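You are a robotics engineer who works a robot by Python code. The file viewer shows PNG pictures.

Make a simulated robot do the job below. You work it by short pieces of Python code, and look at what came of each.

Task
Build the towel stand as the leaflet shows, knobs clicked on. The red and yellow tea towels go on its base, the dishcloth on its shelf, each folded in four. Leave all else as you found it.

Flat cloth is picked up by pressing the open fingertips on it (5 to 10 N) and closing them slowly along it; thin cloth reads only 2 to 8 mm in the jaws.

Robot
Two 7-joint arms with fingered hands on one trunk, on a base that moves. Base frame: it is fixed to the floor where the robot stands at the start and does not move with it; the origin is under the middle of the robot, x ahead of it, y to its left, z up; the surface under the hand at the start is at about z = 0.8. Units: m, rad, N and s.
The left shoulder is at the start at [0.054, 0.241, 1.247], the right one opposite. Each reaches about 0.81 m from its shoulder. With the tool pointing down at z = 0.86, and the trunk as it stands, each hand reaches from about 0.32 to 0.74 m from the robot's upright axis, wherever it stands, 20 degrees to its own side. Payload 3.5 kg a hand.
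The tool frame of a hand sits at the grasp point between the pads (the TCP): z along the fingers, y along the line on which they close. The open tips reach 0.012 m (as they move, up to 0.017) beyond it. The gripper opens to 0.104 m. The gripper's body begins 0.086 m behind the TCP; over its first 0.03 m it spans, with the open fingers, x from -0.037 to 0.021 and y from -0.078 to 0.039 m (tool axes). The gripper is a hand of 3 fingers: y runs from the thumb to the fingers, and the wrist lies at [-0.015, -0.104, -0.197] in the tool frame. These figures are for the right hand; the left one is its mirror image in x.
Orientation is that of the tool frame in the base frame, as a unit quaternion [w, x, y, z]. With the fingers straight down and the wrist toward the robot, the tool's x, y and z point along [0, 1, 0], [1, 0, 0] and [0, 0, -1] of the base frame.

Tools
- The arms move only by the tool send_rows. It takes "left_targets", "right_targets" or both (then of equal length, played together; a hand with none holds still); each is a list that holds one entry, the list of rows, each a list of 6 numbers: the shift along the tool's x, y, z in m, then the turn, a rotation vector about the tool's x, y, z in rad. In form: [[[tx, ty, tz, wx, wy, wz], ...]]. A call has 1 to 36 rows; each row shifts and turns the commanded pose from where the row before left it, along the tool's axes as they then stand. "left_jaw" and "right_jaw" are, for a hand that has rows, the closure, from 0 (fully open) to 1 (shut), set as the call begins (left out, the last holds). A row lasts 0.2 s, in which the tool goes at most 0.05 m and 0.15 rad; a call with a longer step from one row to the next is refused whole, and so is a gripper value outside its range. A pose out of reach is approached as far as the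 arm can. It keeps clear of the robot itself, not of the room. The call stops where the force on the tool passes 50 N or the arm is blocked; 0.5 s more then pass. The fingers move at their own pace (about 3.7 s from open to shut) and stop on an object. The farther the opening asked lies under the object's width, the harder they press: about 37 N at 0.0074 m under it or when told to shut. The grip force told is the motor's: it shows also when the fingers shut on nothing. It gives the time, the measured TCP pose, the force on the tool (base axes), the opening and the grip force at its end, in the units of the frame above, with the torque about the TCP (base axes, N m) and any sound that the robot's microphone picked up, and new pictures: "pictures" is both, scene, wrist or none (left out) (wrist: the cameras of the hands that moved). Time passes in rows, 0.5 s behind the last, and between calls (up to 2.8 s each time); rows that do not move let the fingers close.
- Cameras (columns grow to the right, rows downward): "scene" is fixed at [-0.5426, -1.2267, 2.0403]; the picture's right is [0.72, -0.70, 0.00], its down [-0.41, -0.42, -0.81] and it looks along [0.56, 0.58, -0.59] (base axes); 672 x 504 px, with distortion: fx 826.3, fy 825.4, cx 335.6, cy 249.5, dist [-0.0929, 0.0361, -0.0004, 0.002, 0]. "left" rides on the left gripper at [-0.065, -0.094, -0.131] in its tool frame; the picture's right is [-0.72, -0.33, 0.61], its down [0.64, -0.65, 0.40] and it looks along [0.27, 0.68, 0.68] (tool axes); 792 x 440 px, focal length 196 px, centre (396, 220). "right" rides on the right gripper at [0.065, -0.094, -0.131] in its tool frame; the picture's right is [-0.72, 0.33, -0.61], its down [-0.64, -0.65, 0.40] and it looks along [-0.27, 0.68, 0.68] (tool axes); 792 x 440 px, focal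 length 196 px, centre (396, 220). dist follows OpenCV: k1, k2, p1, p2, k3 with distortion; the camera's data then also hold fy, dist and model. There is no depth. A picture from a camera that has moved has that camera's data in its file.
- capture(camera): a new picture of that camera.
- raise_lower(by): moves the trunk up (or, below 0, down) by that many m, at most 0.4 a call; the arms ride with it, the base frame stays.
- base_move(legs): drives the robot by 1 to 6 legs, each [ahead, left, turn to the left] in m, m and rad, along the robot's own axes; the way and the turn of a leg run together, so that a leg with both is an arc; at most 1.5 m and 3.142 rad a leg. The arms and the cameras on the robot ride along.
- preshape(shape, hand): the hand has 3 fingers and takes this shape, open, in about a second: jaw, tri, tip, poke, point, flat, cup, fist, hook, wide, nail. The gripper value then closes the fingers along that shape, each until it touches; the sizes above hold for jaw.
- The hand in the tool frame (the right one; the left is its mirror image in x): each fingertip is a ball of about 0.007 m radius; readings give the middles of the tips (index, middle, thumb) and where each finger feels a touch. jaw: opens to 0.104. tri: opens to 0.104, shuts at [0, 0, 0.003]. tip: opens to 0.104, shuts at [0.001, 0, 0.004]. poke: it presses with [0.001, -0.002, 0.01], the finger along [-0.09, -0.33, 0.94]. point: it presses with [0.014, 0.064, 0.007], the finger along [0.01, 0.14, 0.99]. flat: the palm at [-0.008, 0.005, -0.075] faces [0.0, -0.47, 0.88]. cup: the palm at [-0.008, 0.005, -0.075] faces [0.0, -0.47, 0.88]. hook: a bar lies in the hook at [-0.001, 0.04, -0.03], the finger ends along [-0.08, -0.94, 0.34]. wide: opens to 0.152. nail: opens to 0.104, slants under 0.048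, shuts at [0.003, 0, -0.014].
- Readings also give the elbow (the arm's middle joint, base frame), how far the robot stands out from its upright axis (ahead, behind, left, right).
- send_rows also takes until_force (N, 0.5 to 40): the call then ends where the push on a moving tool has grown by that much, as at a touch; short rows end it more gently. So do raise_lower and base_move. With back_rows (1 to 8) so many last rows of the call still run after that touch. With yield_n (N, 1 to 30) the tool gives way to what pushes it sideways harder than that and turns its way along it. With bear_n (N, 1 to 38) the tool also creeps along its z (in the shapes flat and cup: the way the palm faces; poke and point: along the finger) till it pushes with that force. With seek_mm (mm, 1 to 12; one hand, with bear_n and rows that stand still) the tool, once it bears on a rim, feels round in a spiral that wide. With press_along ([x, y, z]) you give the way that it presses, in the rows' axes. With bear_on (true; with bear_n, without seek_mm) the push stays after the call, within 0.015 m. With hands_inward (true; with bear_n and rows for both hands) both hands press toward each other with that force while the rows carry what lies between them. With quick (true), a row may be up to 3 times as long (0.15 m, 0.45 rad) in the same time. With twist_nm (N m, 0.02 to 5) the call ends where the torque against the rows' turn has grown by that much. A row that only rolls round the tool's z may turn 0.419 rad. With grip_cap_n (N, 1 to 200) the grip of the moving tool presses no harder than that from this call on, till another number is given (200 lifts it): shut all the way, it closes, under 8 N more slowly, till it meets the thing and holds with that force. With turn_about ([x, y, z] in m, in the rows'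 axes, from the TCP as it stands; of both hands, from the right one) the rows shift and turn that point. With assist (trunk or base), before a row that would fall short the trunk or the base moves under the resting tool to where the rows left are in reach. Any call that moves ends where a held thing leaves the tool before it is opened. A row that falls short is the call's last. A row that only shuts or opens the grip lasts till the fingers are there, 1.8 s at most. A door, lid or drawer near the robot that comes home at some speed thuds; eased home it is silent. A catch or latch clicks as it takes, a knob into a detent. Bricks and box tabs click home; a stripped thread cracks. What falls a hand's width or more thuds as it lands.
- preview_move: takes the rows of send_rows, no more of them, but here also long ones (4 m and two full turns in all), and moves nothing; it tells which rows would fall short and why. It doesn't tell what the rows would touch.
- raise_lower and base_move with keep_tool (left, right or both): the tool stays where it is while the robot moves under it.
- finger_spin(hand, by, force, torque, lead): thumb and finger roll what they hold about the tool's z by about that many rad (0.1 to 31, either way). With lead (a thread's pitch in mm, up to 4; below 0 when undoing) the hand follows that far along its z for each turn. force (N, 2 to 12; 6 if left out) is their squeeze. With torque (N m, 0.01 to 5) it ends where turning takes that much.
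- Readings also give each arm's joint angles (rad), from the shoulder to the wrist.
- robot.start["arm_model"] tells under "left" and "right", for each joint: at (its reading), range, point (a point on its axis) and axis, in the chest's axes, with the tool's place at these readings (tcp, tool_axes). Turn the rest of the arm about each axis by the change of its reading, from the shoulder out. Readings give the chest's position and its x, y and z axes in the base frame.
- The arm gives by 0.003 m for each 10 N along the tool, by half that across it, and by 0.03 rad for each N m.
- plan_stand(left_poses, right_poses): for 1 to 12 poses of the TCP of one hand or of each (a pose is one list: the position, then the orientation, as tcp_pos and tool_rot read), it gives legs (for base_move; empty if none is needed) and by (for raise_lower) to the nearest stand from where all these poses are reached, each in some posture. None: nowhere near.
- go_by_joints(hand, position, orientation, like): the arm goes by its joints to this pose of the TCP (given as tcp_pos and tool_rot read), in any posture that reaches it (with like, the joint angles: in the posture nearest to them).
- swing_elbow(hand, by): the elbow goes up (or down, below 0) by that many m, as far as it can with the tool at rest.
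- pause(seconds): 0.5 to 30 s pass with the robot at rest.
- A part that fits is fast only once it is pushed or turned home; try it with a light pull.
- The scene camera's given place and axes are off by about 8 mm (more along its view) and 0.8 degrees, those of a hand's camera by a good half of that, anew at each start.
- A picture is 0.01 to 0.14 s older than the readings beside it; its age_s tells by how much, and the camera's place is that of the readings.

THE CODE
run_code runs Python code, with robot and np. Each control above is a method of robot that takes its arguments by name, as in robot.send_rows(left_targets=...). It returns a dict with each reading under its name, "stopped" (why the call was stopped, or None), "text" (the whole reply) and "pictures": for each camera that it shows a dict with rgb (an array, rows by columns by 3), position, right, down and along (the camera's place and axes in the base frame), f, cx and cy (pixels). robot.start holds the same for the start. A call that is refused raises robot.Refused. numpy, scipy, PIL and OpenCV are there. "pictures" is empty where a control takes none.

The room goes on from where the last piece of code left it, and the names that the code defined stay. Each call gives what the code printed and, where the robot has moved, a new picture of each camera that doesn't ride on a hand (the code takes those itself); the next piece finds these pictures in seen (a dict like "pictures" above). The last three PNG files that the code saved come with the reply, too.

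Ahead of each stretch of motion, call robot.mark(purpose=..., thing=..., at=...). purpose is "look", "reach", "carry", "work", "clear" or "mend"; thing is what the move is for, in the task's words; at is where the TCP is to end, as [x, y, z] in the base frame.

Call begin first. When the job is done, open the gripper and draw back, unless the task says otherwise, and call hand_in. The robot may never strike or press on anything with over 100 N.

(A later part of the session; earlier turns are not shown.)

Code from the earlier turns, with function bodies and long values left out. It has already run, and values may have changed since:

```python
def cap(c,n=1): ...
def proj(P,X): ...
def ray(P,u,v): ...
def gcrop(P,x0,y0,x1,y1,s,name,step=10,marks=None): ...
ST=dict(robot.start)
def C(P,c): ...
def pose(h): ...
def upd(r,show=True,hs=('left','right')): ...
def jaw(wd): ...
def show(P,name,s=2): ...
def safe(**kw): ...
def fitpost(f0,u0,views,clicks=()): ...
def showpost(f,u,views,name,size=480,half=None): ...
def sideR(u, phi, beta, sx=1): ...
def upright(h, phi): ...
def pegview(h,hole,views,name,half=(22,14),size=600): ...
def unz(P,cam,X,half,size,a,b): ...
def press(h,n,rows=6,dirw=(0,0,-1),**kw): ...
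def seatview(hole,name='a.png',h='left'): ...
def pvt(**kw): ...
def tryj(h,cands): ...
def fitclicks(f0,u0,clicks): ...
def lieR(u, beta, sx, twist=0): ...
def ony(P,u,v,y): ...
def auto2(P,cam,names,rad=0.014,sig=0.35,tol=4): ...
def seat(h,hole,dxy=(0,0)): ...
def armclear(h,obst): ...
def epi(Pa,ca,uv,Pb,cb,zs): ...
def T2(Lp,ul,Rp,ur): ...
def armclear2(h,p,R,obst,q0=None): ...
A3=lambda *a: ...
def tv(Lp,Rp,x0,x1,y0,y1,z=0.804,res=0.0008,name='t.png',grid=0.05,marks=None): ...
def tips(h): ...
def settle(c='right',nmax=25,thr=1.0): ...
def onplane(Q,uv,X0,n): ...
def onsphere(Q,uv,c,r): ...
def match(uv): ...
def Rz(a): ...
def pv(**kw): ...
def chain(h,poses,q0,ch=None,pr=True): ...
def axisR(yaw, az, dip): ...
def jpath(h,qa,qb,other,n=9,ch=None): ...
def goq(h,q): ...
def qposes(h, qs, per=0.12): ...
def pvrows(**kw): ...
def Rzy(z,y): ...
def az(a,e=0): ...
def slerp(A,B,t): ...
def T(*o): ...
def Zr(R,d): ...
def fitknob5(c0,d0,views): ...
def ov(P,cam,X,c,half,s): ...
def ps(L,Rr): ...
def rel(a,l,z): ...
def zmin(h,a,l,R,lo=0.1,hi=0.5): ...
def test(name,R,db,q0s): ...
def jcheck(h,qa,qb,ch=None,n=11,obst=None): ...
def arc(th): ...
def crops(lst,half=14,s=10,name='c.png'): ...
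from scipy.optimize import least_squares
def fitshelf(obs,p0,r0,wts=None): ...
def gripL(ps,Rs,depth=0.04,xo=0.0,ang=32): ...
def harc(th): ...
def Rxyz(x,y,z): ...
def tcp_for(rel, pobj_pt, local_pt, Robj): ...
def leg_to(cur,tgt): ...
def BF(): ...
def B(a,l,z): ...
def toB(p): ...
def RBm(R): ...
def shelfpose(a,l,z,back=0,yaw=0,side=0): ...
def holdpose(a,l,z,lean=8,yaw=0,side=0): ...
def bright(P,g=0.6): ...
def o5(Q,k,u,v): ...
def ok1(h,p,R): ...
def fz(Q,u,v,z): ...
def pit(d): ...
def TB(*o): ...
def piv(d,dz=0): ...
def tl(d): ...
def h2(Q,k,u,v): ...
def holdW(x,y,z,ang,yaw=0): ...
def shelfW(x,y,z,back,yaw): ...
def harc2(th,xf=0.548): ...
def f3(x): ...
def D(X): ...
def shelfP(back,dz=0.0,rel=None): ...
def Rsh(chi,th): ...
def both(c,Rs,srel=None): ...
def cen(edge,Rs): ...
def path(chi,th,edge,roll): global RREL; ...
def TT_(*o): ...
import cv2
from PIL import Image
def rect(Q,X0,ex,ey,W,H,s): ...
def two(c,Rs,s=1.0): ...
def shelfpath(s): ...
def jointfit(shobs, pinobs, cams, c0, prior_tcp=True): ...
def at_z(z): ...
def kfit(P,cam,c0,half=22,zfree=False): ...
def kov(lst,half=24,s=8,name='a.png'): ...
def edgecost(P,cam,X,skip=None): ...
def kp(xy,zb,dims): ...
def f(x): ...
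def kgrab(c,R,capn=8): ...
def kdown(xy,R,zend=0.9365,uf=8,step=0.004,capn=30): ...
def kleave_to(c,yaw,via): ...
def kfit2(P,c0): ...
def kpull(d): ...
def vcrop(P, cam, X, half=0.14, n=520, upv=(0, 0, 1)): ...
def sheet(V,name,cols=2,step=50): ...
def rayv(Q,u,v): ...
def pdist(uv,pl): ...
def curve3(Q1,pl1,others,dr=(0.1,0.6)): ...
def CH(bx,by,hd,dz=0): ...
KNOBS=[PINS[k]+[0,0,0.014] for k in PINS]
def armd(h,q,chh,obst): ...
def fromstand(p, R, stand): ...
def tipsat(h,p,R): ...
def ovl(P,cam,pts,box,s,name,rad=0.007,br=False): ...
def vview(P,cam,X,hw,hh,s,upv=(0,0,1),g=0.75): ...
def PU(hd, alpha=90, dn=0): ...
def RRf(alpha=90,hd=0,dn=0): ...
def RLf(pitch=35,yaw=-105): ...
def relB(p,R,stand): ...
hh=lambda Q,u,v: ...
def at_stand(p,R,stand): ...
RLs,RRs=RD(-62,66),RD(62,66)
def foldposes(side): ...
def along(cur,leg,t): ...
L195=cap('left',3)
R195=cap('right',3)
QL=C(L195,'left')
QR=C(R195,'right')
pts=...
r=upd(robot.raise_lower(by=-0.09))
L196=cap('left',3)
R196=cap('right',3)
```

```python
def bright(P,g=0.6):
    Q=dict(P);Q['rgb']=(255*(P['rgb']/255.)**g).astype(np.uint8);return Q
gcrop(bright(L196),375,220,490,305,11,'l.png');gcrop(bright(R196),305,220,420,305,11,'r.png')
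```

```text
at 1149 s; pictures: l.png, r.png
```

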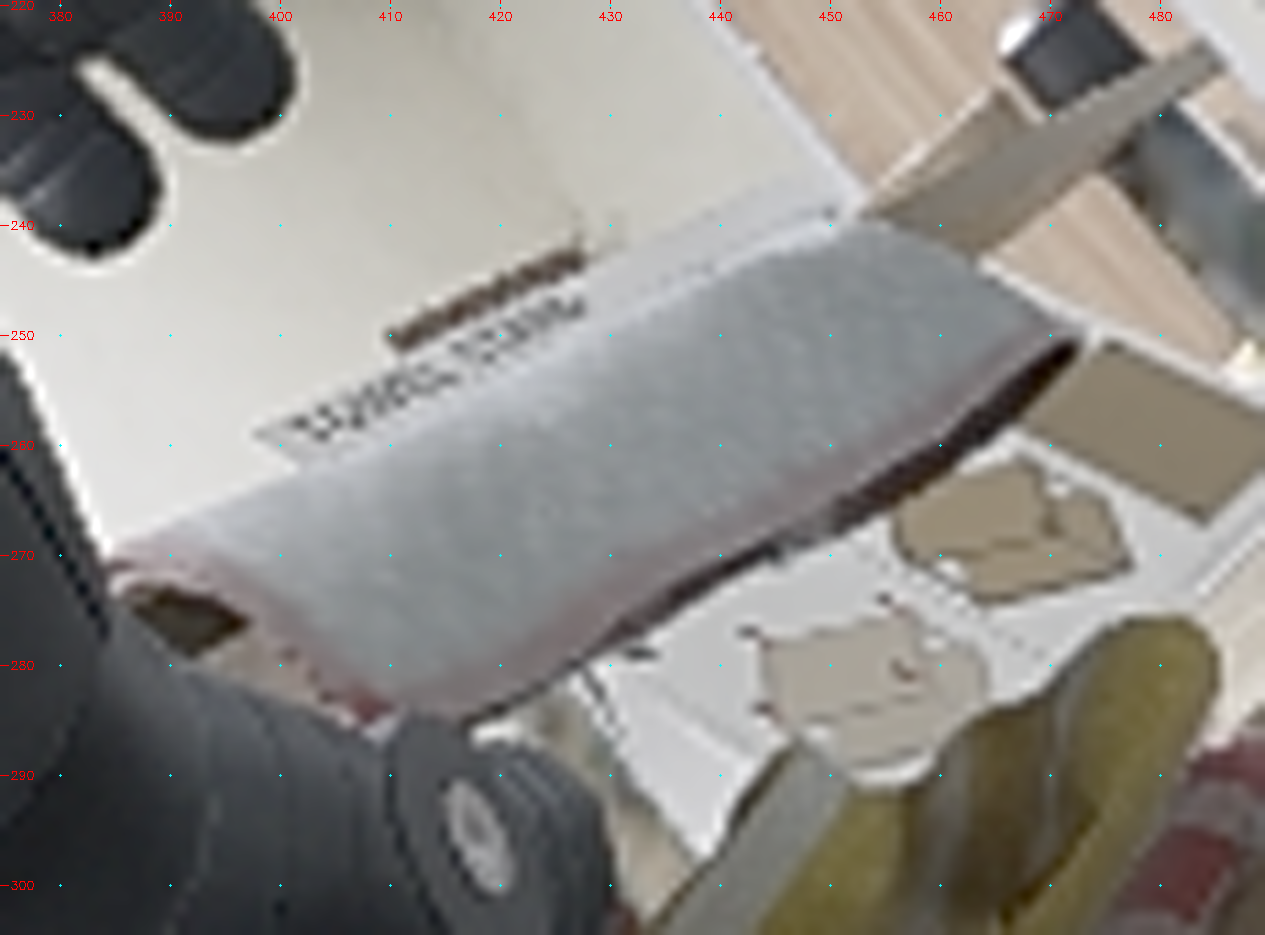

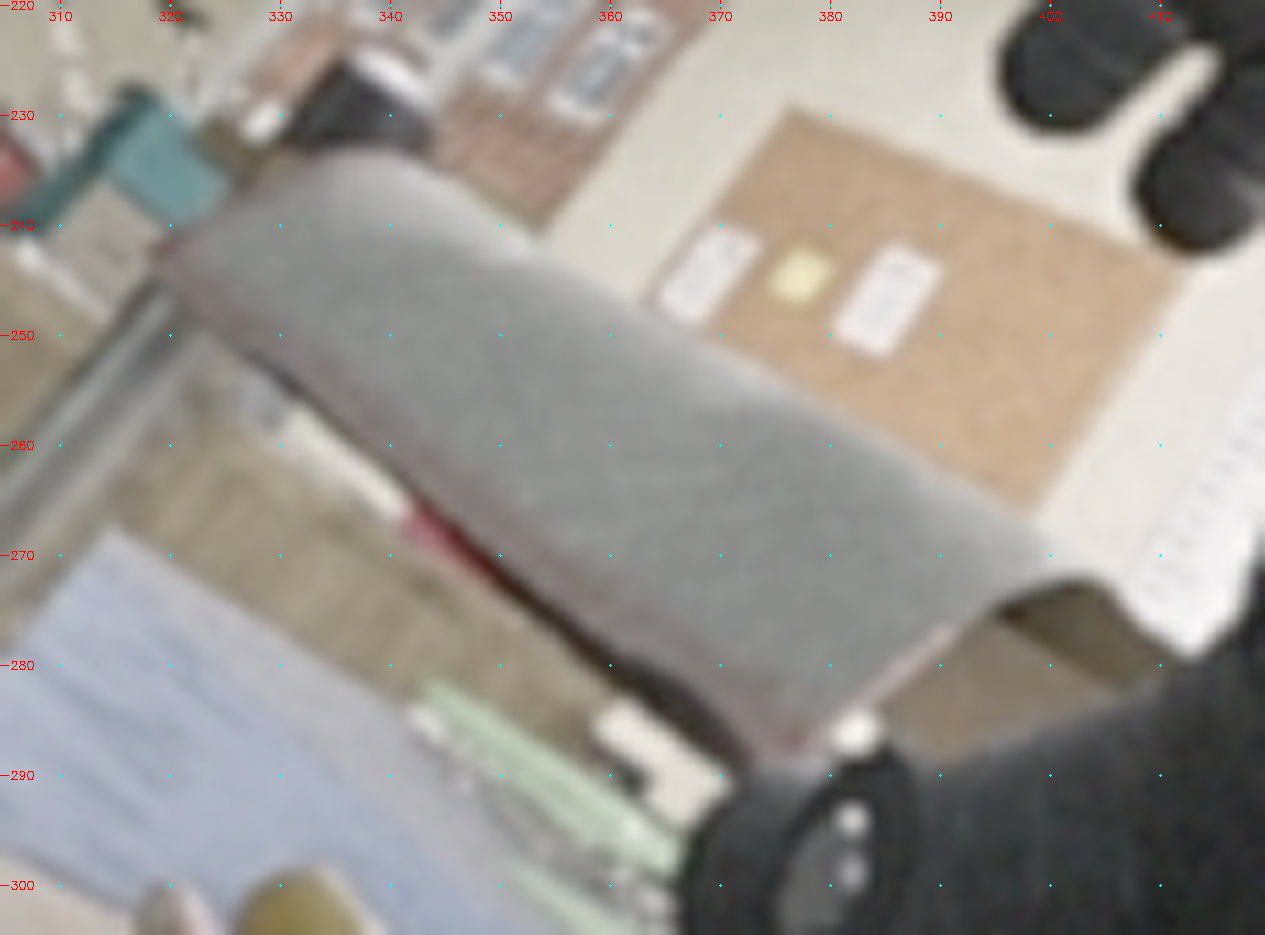

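```python
QL2=C(L196,'left');QR2=C(R196,'right')
views=[(QL,[(465.5,376),(474,366),(481,355),(490,343),(500,327),(509,313),(517,303)]),
(QR,[(274,293.5),(283,309),(290,322),(296,334),(303,346),(310,358),(314,368),(318,375.5)]),
(QL2,[(410,286),(418,284),(426,279.5),(432,274.5),(440,270),(450,265),(458,260),(465,254),(472,249.5)]),
(QR2,[(318.5,244),(324,250),(332,255.5),(342,264),(350,270.5),(358,277),(365,280),(370,284.5),(374,290)])]
def pd(Q,X,poly):
    u=proj(Q,X)[0][0];P=np.array(poly,float);d=[]
    for a,b in zip(P[:-1],P[1:]):
        s=np.clip((u-a)@(b-a)/((b-a)@(b-a)),0,1);d.append(np.linalg.norm(a+s*(b-a)-u))
    return min(d)
for y in [0.105,0.09,0.07,0.04,0.01,-0.012,-0.025]:
    s=least_squares(lambda v:[pd(Q,[v[0],y,v[1]],pl) for Q,pl in views],[0.145,0.908],x_scale=0.001)
    print(y,f3(s.x),np.round(s.fun,1))
print(T((QL2,472.5,249.5),(QR,318,375.5),(QL,517,303)),T((QR2,318.5,243.5),(QL,465.5,376),(QR,274,293.5)))
# lower hem: ray crossings at given y
for (u,v) in [(426,280),(436,274),(450,268),(460,263),(468,256)]:
    d=ray(QL2,u,v);p=np.array(QL2['position']);print((u,v),[f3(p+d*(x-p[0])/d[0]) for x in (0.148,0.153)])
print('shelf edge',T((QL2,484,223.5),(C(L195,'left'),310+1032/5-.5,230+140/5-.5)))
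```

```text
0.105 [0.142, 0.912] [0.  0.3 0.2 0.5]
0.09 [0.145, 0.91] [0.3 0.4 0.4 0.6]
0.07 [0.144, 0.91] [0.4 0.5 0.6 0.7]
0.04 [0.146, 0.908] [0.1 0.2 0.4 0.5]
0.01 [0.147, 0.907] [0.2 0.1 0.5 0.5]
-0.012 [0.144, 0.908] [0.1 0.1 0.4 0.4]
-0.025 [0.142, 0.907] [0.3 0.1 0.7 1. ]
(array([ 0.144, -0.032,  0.907]), [[0.5, 0.5], [0.5, -0.9], [-0.2, -0.3]]) (array([0.143, 0.113, 0.913]), [[-0.3, -0.4], [0.1, 0.1], [0.4, 0.3]])
(426, 280) [[0.148, 0.082, 0.91], [0.153, 0.077, 0.91]]
(436, 274) [[0.148, 0.062, 0.909], [0.153, 0.057, 0.909]]
(450, 268) [[0.148, 0.034, 0.905], [0.153, 0.028, 0.905]]
(460, 263) [[0.148, 0.01, 0.903], [0.153, 0.003, 0.903]]
(468, 256) [[0.148, -0.017, 0.904], [0.153, -0.024, 0.904]]
shelf edge (array([ 0.168, -0.172,  0.938]), [[0.3, -0.2], [-0.3, 0.2]])
at 1149 s; pictures: none, as the robot has not moved
```

```python
def tcp_for_thumb(th,R,yy): return np.array(th,float)-R@np.array([0,-yy,0.003])
yy=0.0405
thL=[(0.135,0.112,0.889),(0.160,0.094,0.891),(0.160,0.090,0.914)]
thR=[(0.138,-0.036,0.887),(0.166,-0.016,0.888),(0.164,-0.012,0.914)]
wl=[(tcp_for_thumb(t,RLs,yy),RLs) for t in thL];wr=[(tcp_for_thumb(t,RRs,yy),RRs) for t in thR]
print([f3(p) for p,_ in wl],[f3(p) for p,_ in wr])
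robot.mark(purpose='reach',thing='dishcloth',at=f3(wl[-1][0]))
r=safe(left=wl,right=wr,v=0.014,blend=0.008,left_jaw=jaw(0.066),right_jaw=jaw(0.066))
print(ST['left_joint angles'],ST['right_joint angles'])
for h in('left','right'): print([f3(t) for t in tipsat(h,*pose(h))])
L197=cap('left',3);R197=cap('right',3)
gcrop(bright(L197),340,180,520,360,6,'l.png');gcrop(bright(R197),272,180,452,360,6,'r.png')
```

```text
[[0.141, 0.1, 0.927], [0.166, 0.082, 0.929], [0.166, 0.078, 0.952]] [[0.144, -0.024, 0.925], [0.172, -0.004, 0.926], [0.17, 0.0, 0.952]]
t 1151.5 stopped: None
  left [0.1667 0.0772 0.9517] yaw -61.4 z [ 0.43 -0.81 -0.41] F [-2.9, 2.5, -3.7] w 0.0662 g 0.2
  right [0.1715 0.0005 0.9514] yaw 61.6 z [ 0.43  0.81 -0.4 ] F [2.3, 2.0, 1.0] w 0.0642 g 0.0
  | left joints allow a turn about the tool's z of: [5.236, -1.745] | right joints allow a turn about the tool's z of: [1.745, -5.236]
[0.063, 0.232, -0.218, 1.672, 2.072, -0.853, -1.738] [0.094, 0.236, -0.25, 1.639, 2.096, -0.846, -1.759]
[[0.171, 0.057, 0.987], [0.186, 0.065, 0.987], [0.16, 0.09, 0.913]]
[[0.176, 0.021, 0.986], [0.191, 0.012, 0.986], [0.165, -0.012, 0.912]]
at 1152 s; pictures: scene, l.png, r.png
```

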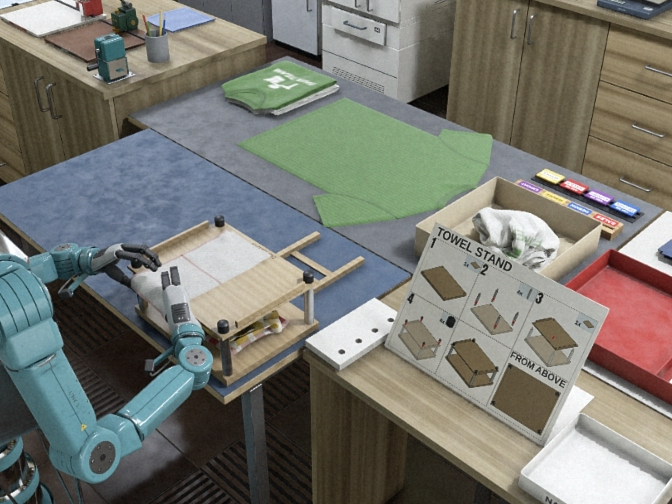

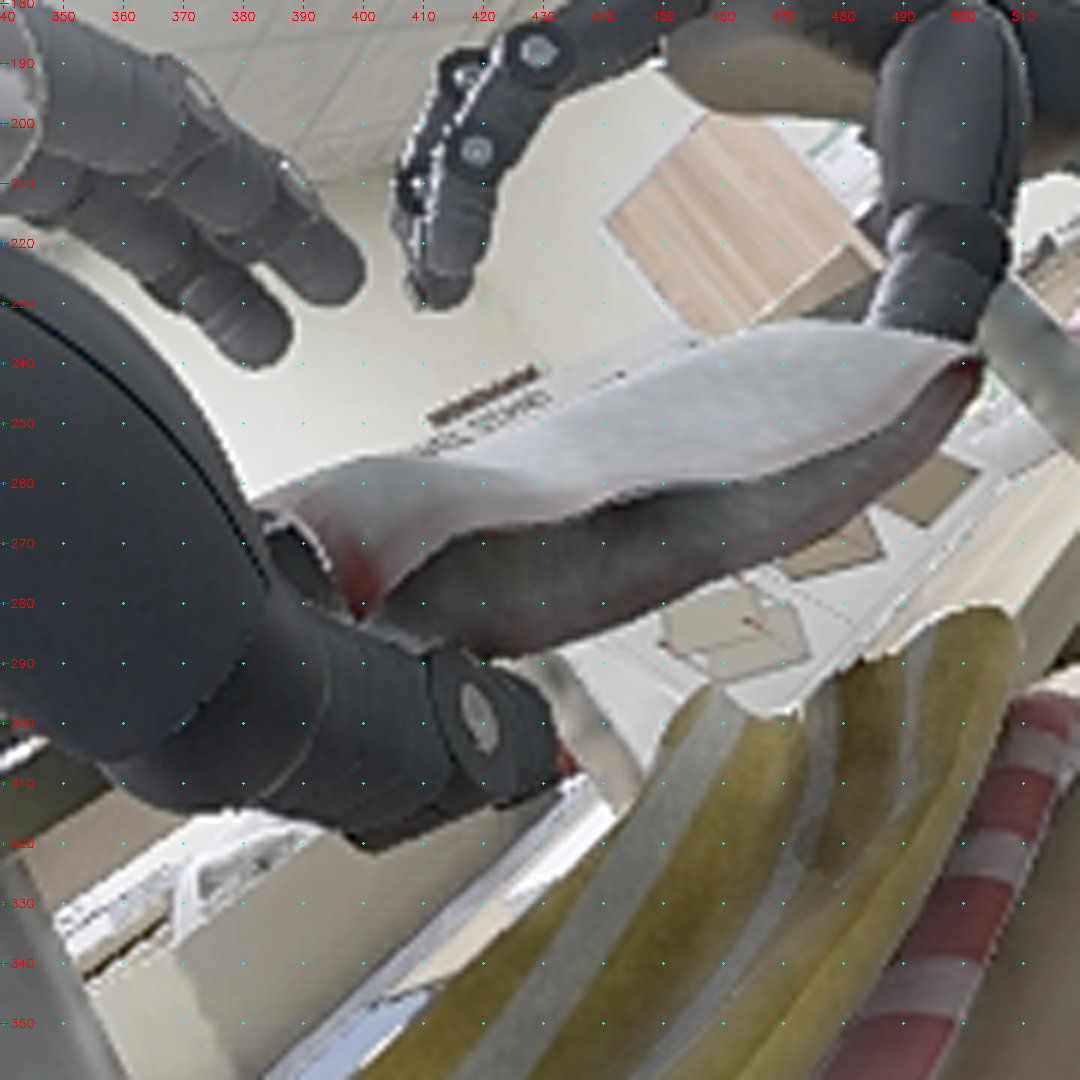

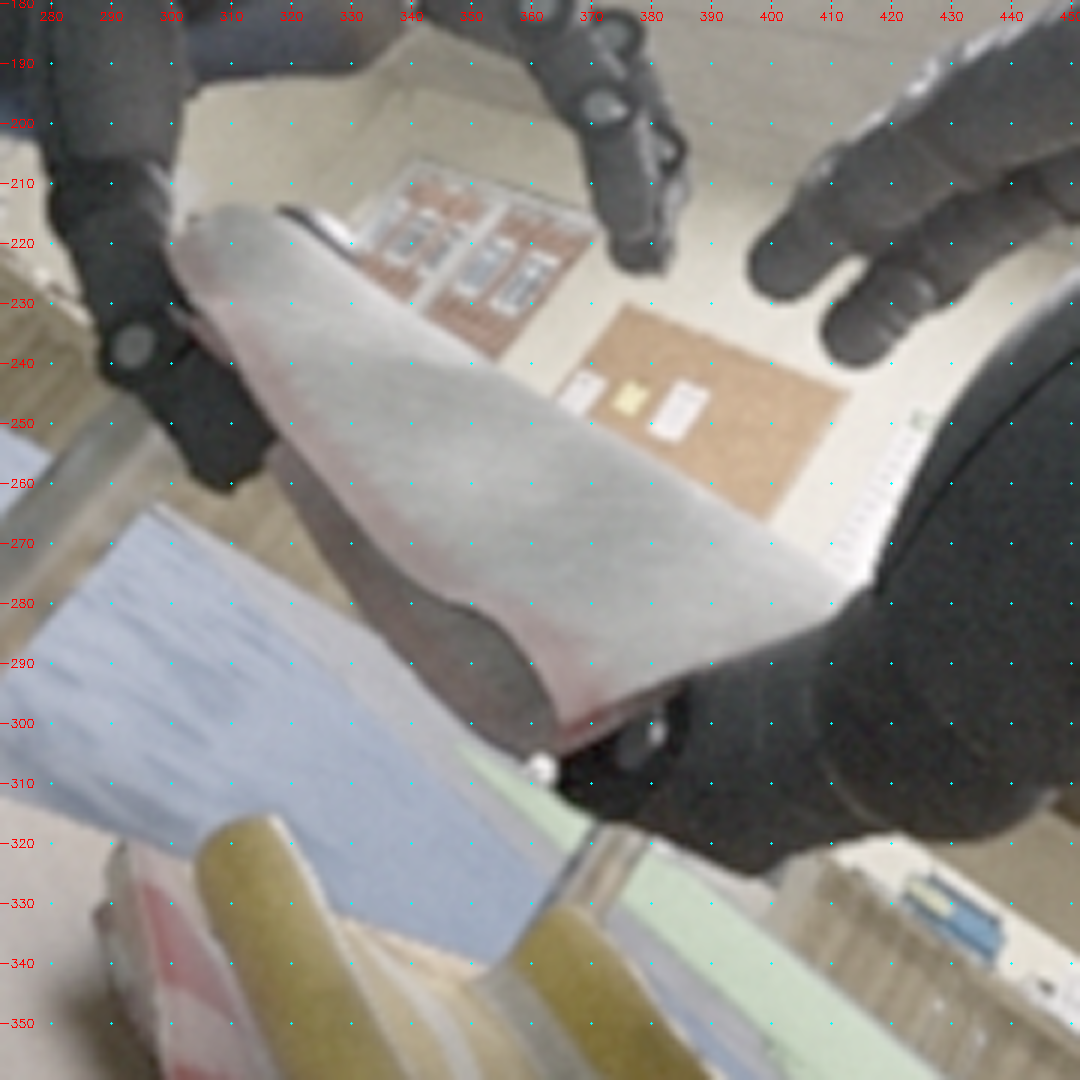

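```python
QL=C(L197,'left');QR=C(R197,'right')
print('upper left corner',T((QL,399.5,283),(QR,299.5,220.5)))
print('right corner',T((QL,503,240),(QR,365,305)))
print('lower left corner?',T((QL,402,284),(QR,300,230)))
a=gcrop(bright(L197,0.45),370,245,450,325,12,None);b=gcrop(bright(R197,0.45),270,200,350,280,12,None)
Image.fromarray(np.hstack([a,b])).save('l.png')
S197=cap('scene',4);gcrop(S197,100,220,260,340,8,'s.png')
```

```text
upper left corner (array([0.138, 0.112, 0.932]), [[-1.0, -1.9], [-0.7, 0.9]])
right corner (array([ 0.136, -0.029,  0.911]), [[1.1, 1.0], [1.7, -2.2]])
lower left corner? (array([0.143, 0.108, 0.928]), [[1.7, 3.0], [1.3, -1.6]])
at 1152 s; pictures: l.png, s.png
```

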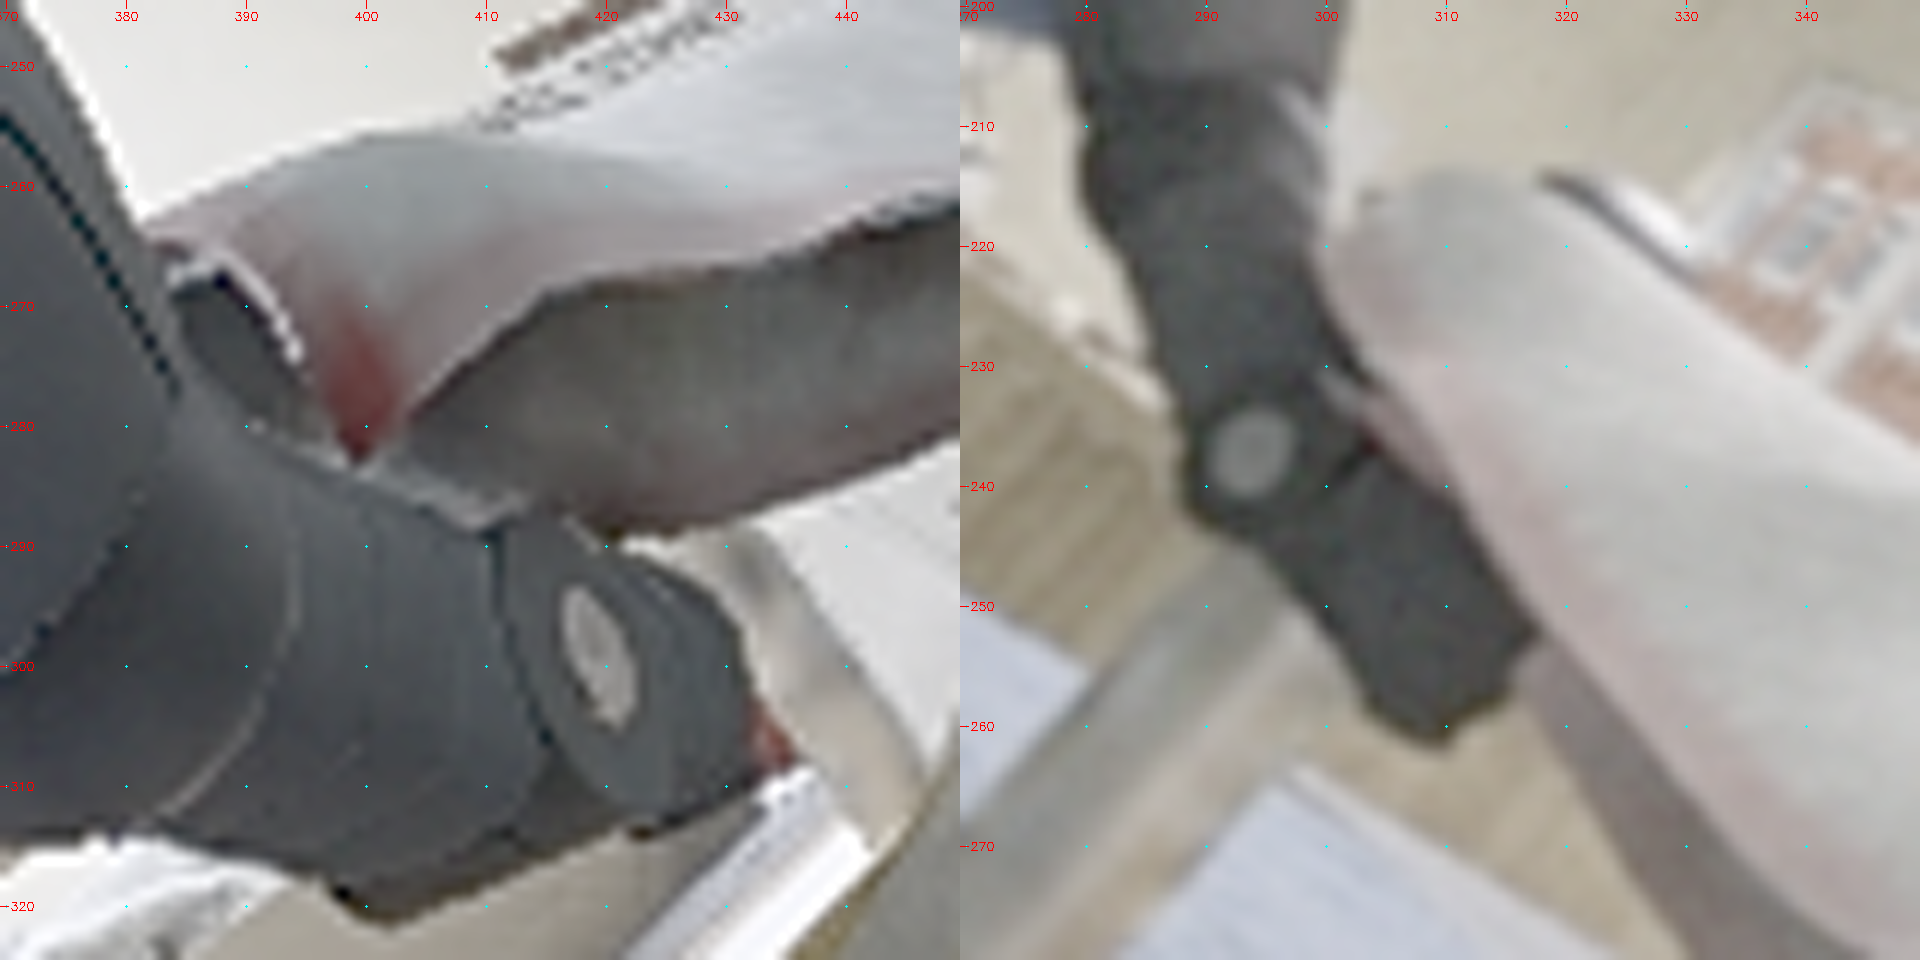

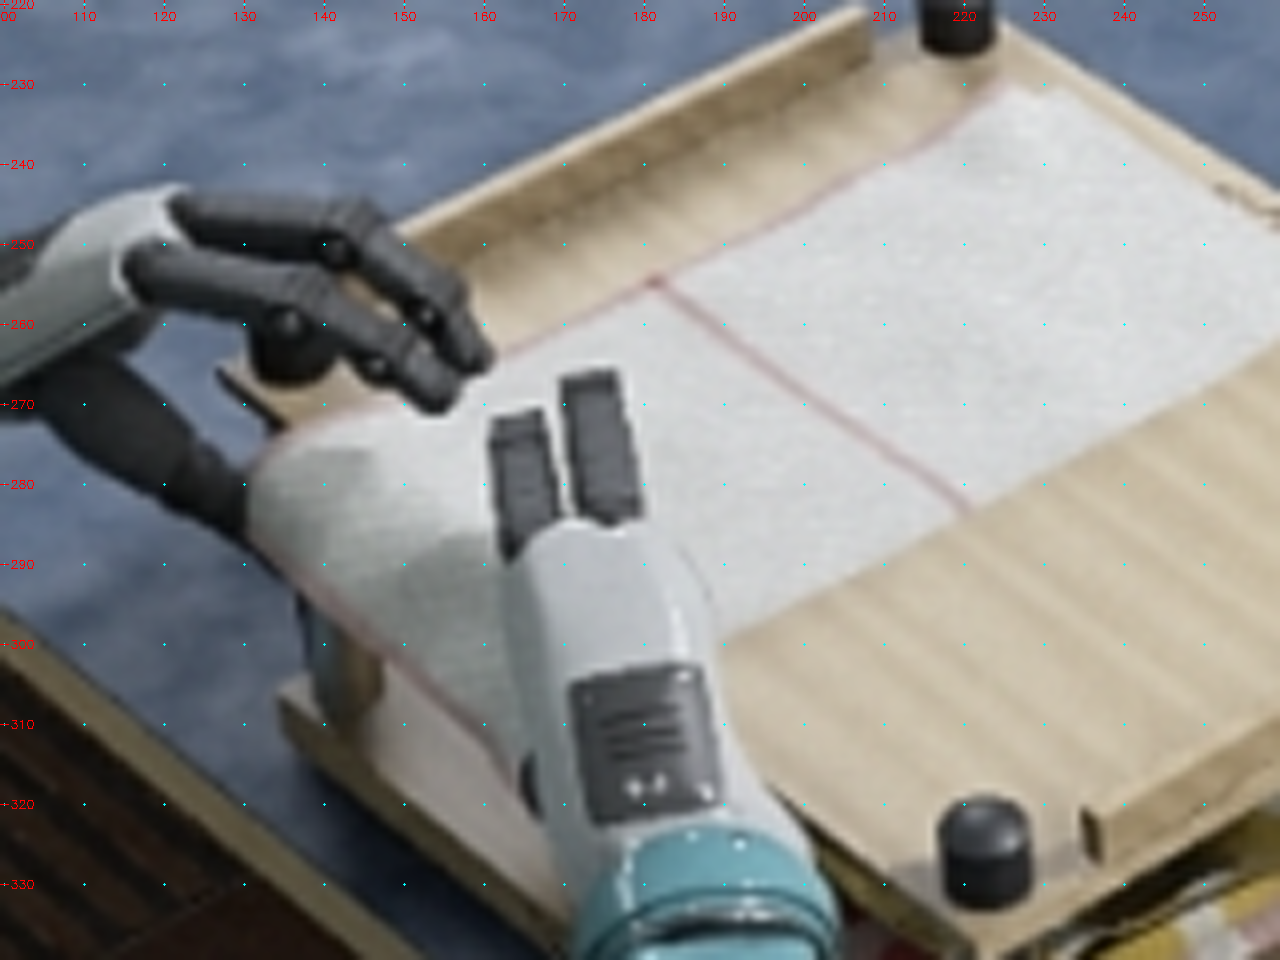

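```python
vl=[(QL,[(405,283),(413,286),(417,287),(421,289.5),(430,288),(450,281),(470,272),(490,258),(502,245)]),(QR,[(300,231),(303,235),(310,241),(316,254),(322,266),(330,279),(342,293),(358,307)])]
vu=[(QL,[(399.5,283),(406,276),(415,269),(432,266),(448,260.5),(468,259),(485,251),(501,238)]),(QR,[(299.5,221),(302,229),(311,241),(318,252),(330,267),(345,280),(355,284),(362,293),(365,304)])]
for nm,vs in(('lower',vl),('upper',vu)):
  for y in [0.105,0.09,0.07,0.04,0.01,-0.012]:
    s=least_squares(lambda v:[pd(Q,[v[0],y,v[1]],pl) for Q,pl in vs]+[(v[0]-0.143)*30],[0.143,0.92],x_scale=0.001)
    print(nm,y,f3(s.x),np.round(s.fun,1))
```

```text
lower 0.105 [0.141, 0.926] [ 1.4  1.9 -0.1]
lower 0.09 [0.152, 0.922] [0.  0.  0.3]
lower 0.07 [0.154, 0.916] [0.  0.  0.3]
lower 0.04 [0.151, 0.91] [0.  0.  0.2]
lower 0.01 [0.142, 0.907] [ 0.  0. -0.]
lower -0.012 [0.152, 0.905] [0.7 0.4 0.3]
upper 0.105 [0.135, 0.932] [ 0.   0.  -0.2]
upper 0.09 [0.131, 0.929] [ 0.   0.  -0.3]
upper 0.07 [0.13, 0.925] [ 0.   0.  -0.4]
upper 0.04 [0.136, 0.918] [ 0.   0.  -0.2]
upper 0.01 [0.138, 0.914] [ 0.6  0.5 -0.1]
upper -0.012 [0.139, 0.915] [ 0.   0.  -0.1]
at 1152 s; pictures: none, as the robot has not moved
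```

```python
print('IP disc',T((QL,418.5,299),(QR,293.5,237)))
for uv in [(408,288),(411,287),(414,286),(417,287),(421,289.5)]: print(uv,T((QL,*uv),(QR,303,235)))
L197b=cap('left',8);R197b=cap('right',8)
pts=[[0.164,y,z] for y in np.arange(-0.04,0.17,0.01) for z in(0.938,0.930)]
def ov2(P,cam,pts,tips,box,s,g=0.45):
    Q=C(P,cam);a=gcrop(bright(P,g),*box,s,None)
    for X in pts:
        u,v=proj(Q,X)[0][0];cv2.circle(a,(int((u-box[0]+.5)*s),int((v-box[1]+.5)*s)),3,(255,255,0),-1)
    for X in tips:
        u,v=proj(Q,X)[0][0];z=(np.array(X)-Q['position'])@Q['along'];cv2.circle(a,(int((u-box[0]+.5)*s),int((v-box[1]+.5)*s)),int(0.007*Q['f']/z*s),(255,0,255),1)
    return a
tips=tipsat('left',*pose('left'))+tipsat('right',*pose('right'))
Image.fromarray(ov2(L197b,'left',pts,tips,(365,215,515,325),10)).save('l.png');Image.fromarray(ov2(R197b,'right',pts,tips,(275,200,425,330),9)).save('r.png')
```

```text
IP disc (array([0.142, 0.104, 0.917]), [[0.3, 0.4], [0.2, -0.2]])
(408, 288) (array([0.147, 0.102, 0.925]), [[1.1, 1.8], [0.9, -1.0]])
(411, 287) (array([0.146, 0.101, 0.924]), [[0.9, 1.4], [0.7, -0.8]])
(414, 286) (array([0.145, 0.099, 0.924]), [[0.7, 1.1], [0.5, -0.6]])
(417, 287) (array([0.145, 0.097, 0.923]), [[0.0, 0.0], [0.0, -0.0]])
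(421, 289.5) (array([0.144, 0.096, 0.922]), [[-1.1, -1.8], [-0.9, 1.0]])
at 1152 s; pictures: l.png, r.png
```

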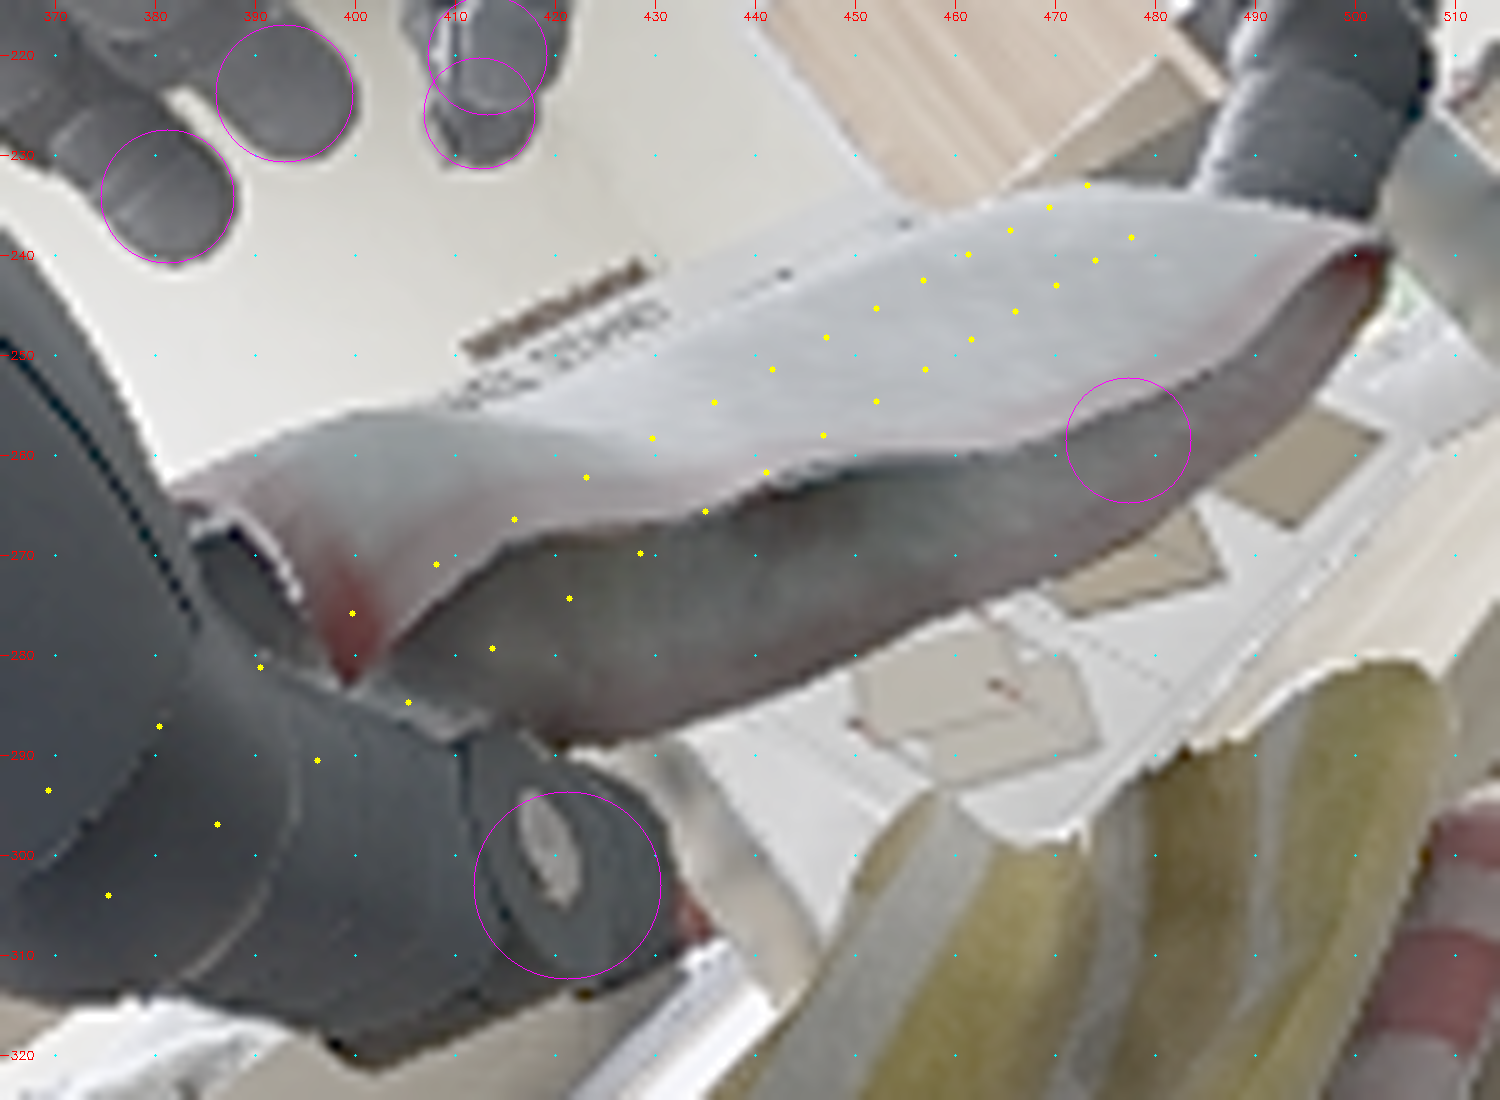

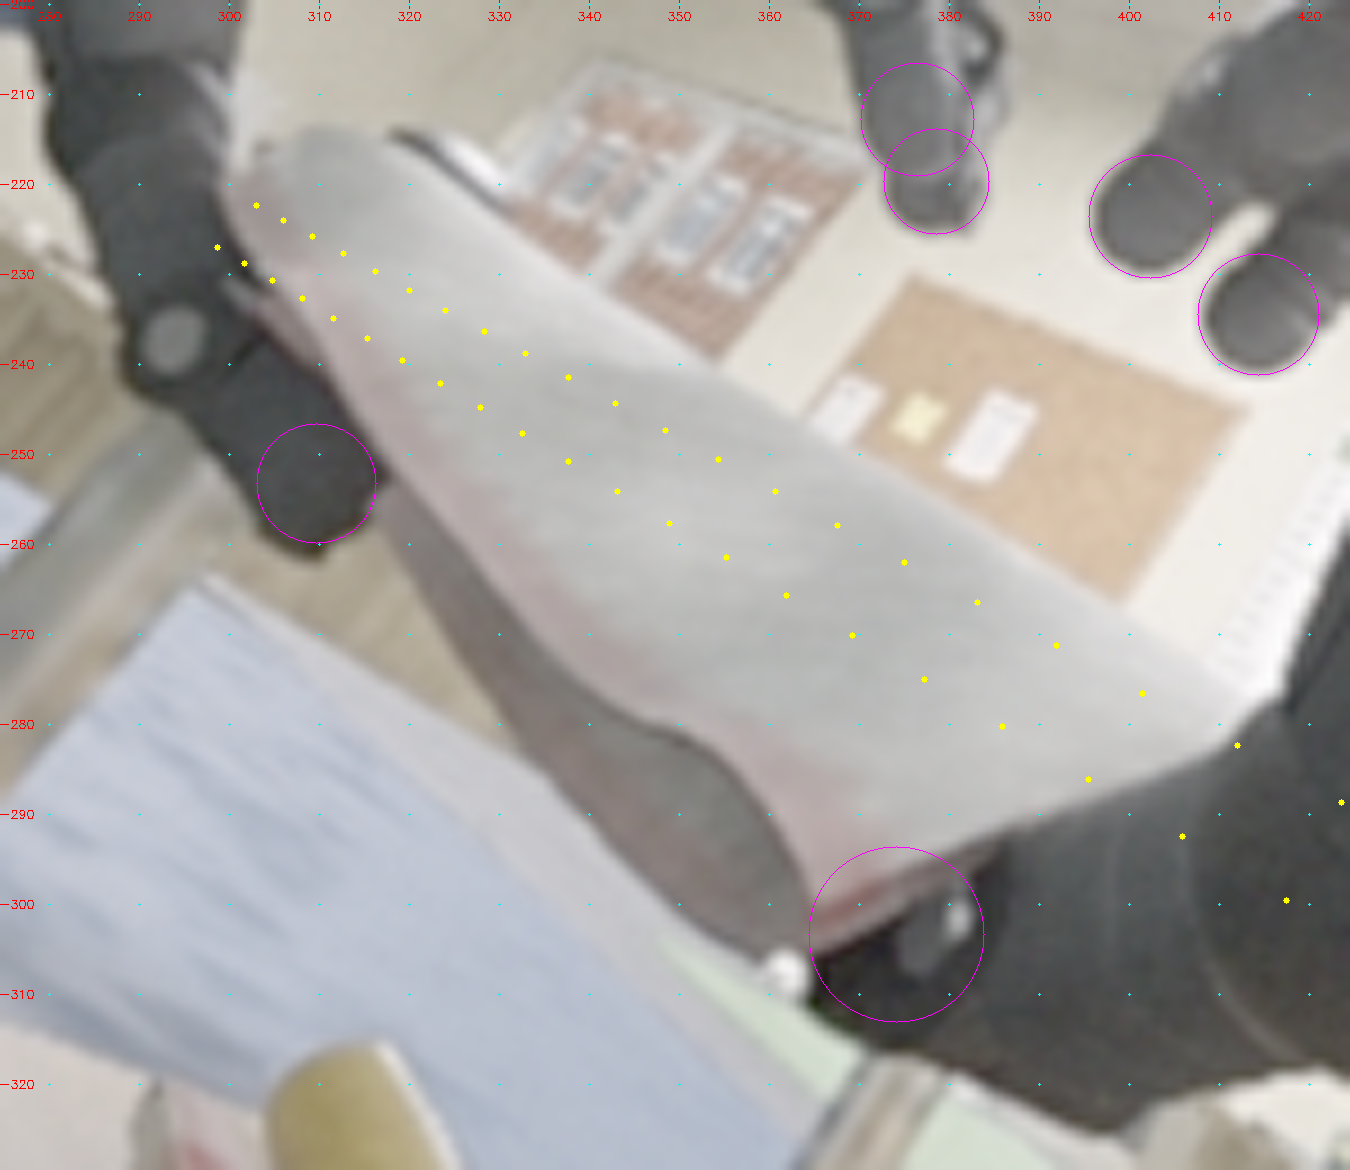

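```python
thL=[(0.160,0.090,0.895),(0.171,0.090,0.895),(0.169,0.090,0.916)]
wl=[(tcp_for_thumb(t,RLs,0.0415),RLs) for t in thL]
robot.mark(purpose='reach',thing='dishcloth',at=f3(wl[-1][0]))
r=safe(left=wl,v=0.009,blend=0.004)
print([f3(t) for t in tipsat('left',*pose('left'))])
L198=cap('left',4);R198=cap('right',4)
tips=tipsat('left',*pose('left'))+tipsat('right',*pose('right'))
Image.fromarray(ov2(L198,'left',pts,tips,(365,215,525,335),9)).save('l.png');Image.fromarray(ov2(R198,'right',pts,tips,(275,200,425,330),9)).save('r.png')
```

```text
t 1153.7 stopped: None
  left [0.1757 0.0782 0.9552] yaw -62.0 z [ 0.43 -0.81 -0.4 ] F [-1.8, 3.2, -3.3] w 0.0662 g 0.0
  | left joints allow a turn about the tool's z of: [5.236, -1.745]
[[0.179, 0.058, 0.99], [0.194, 0.066, 0.991], [0.169, 0.091, 0.916]]
at 1154 s; pictures: scene, l.png, r.png
```

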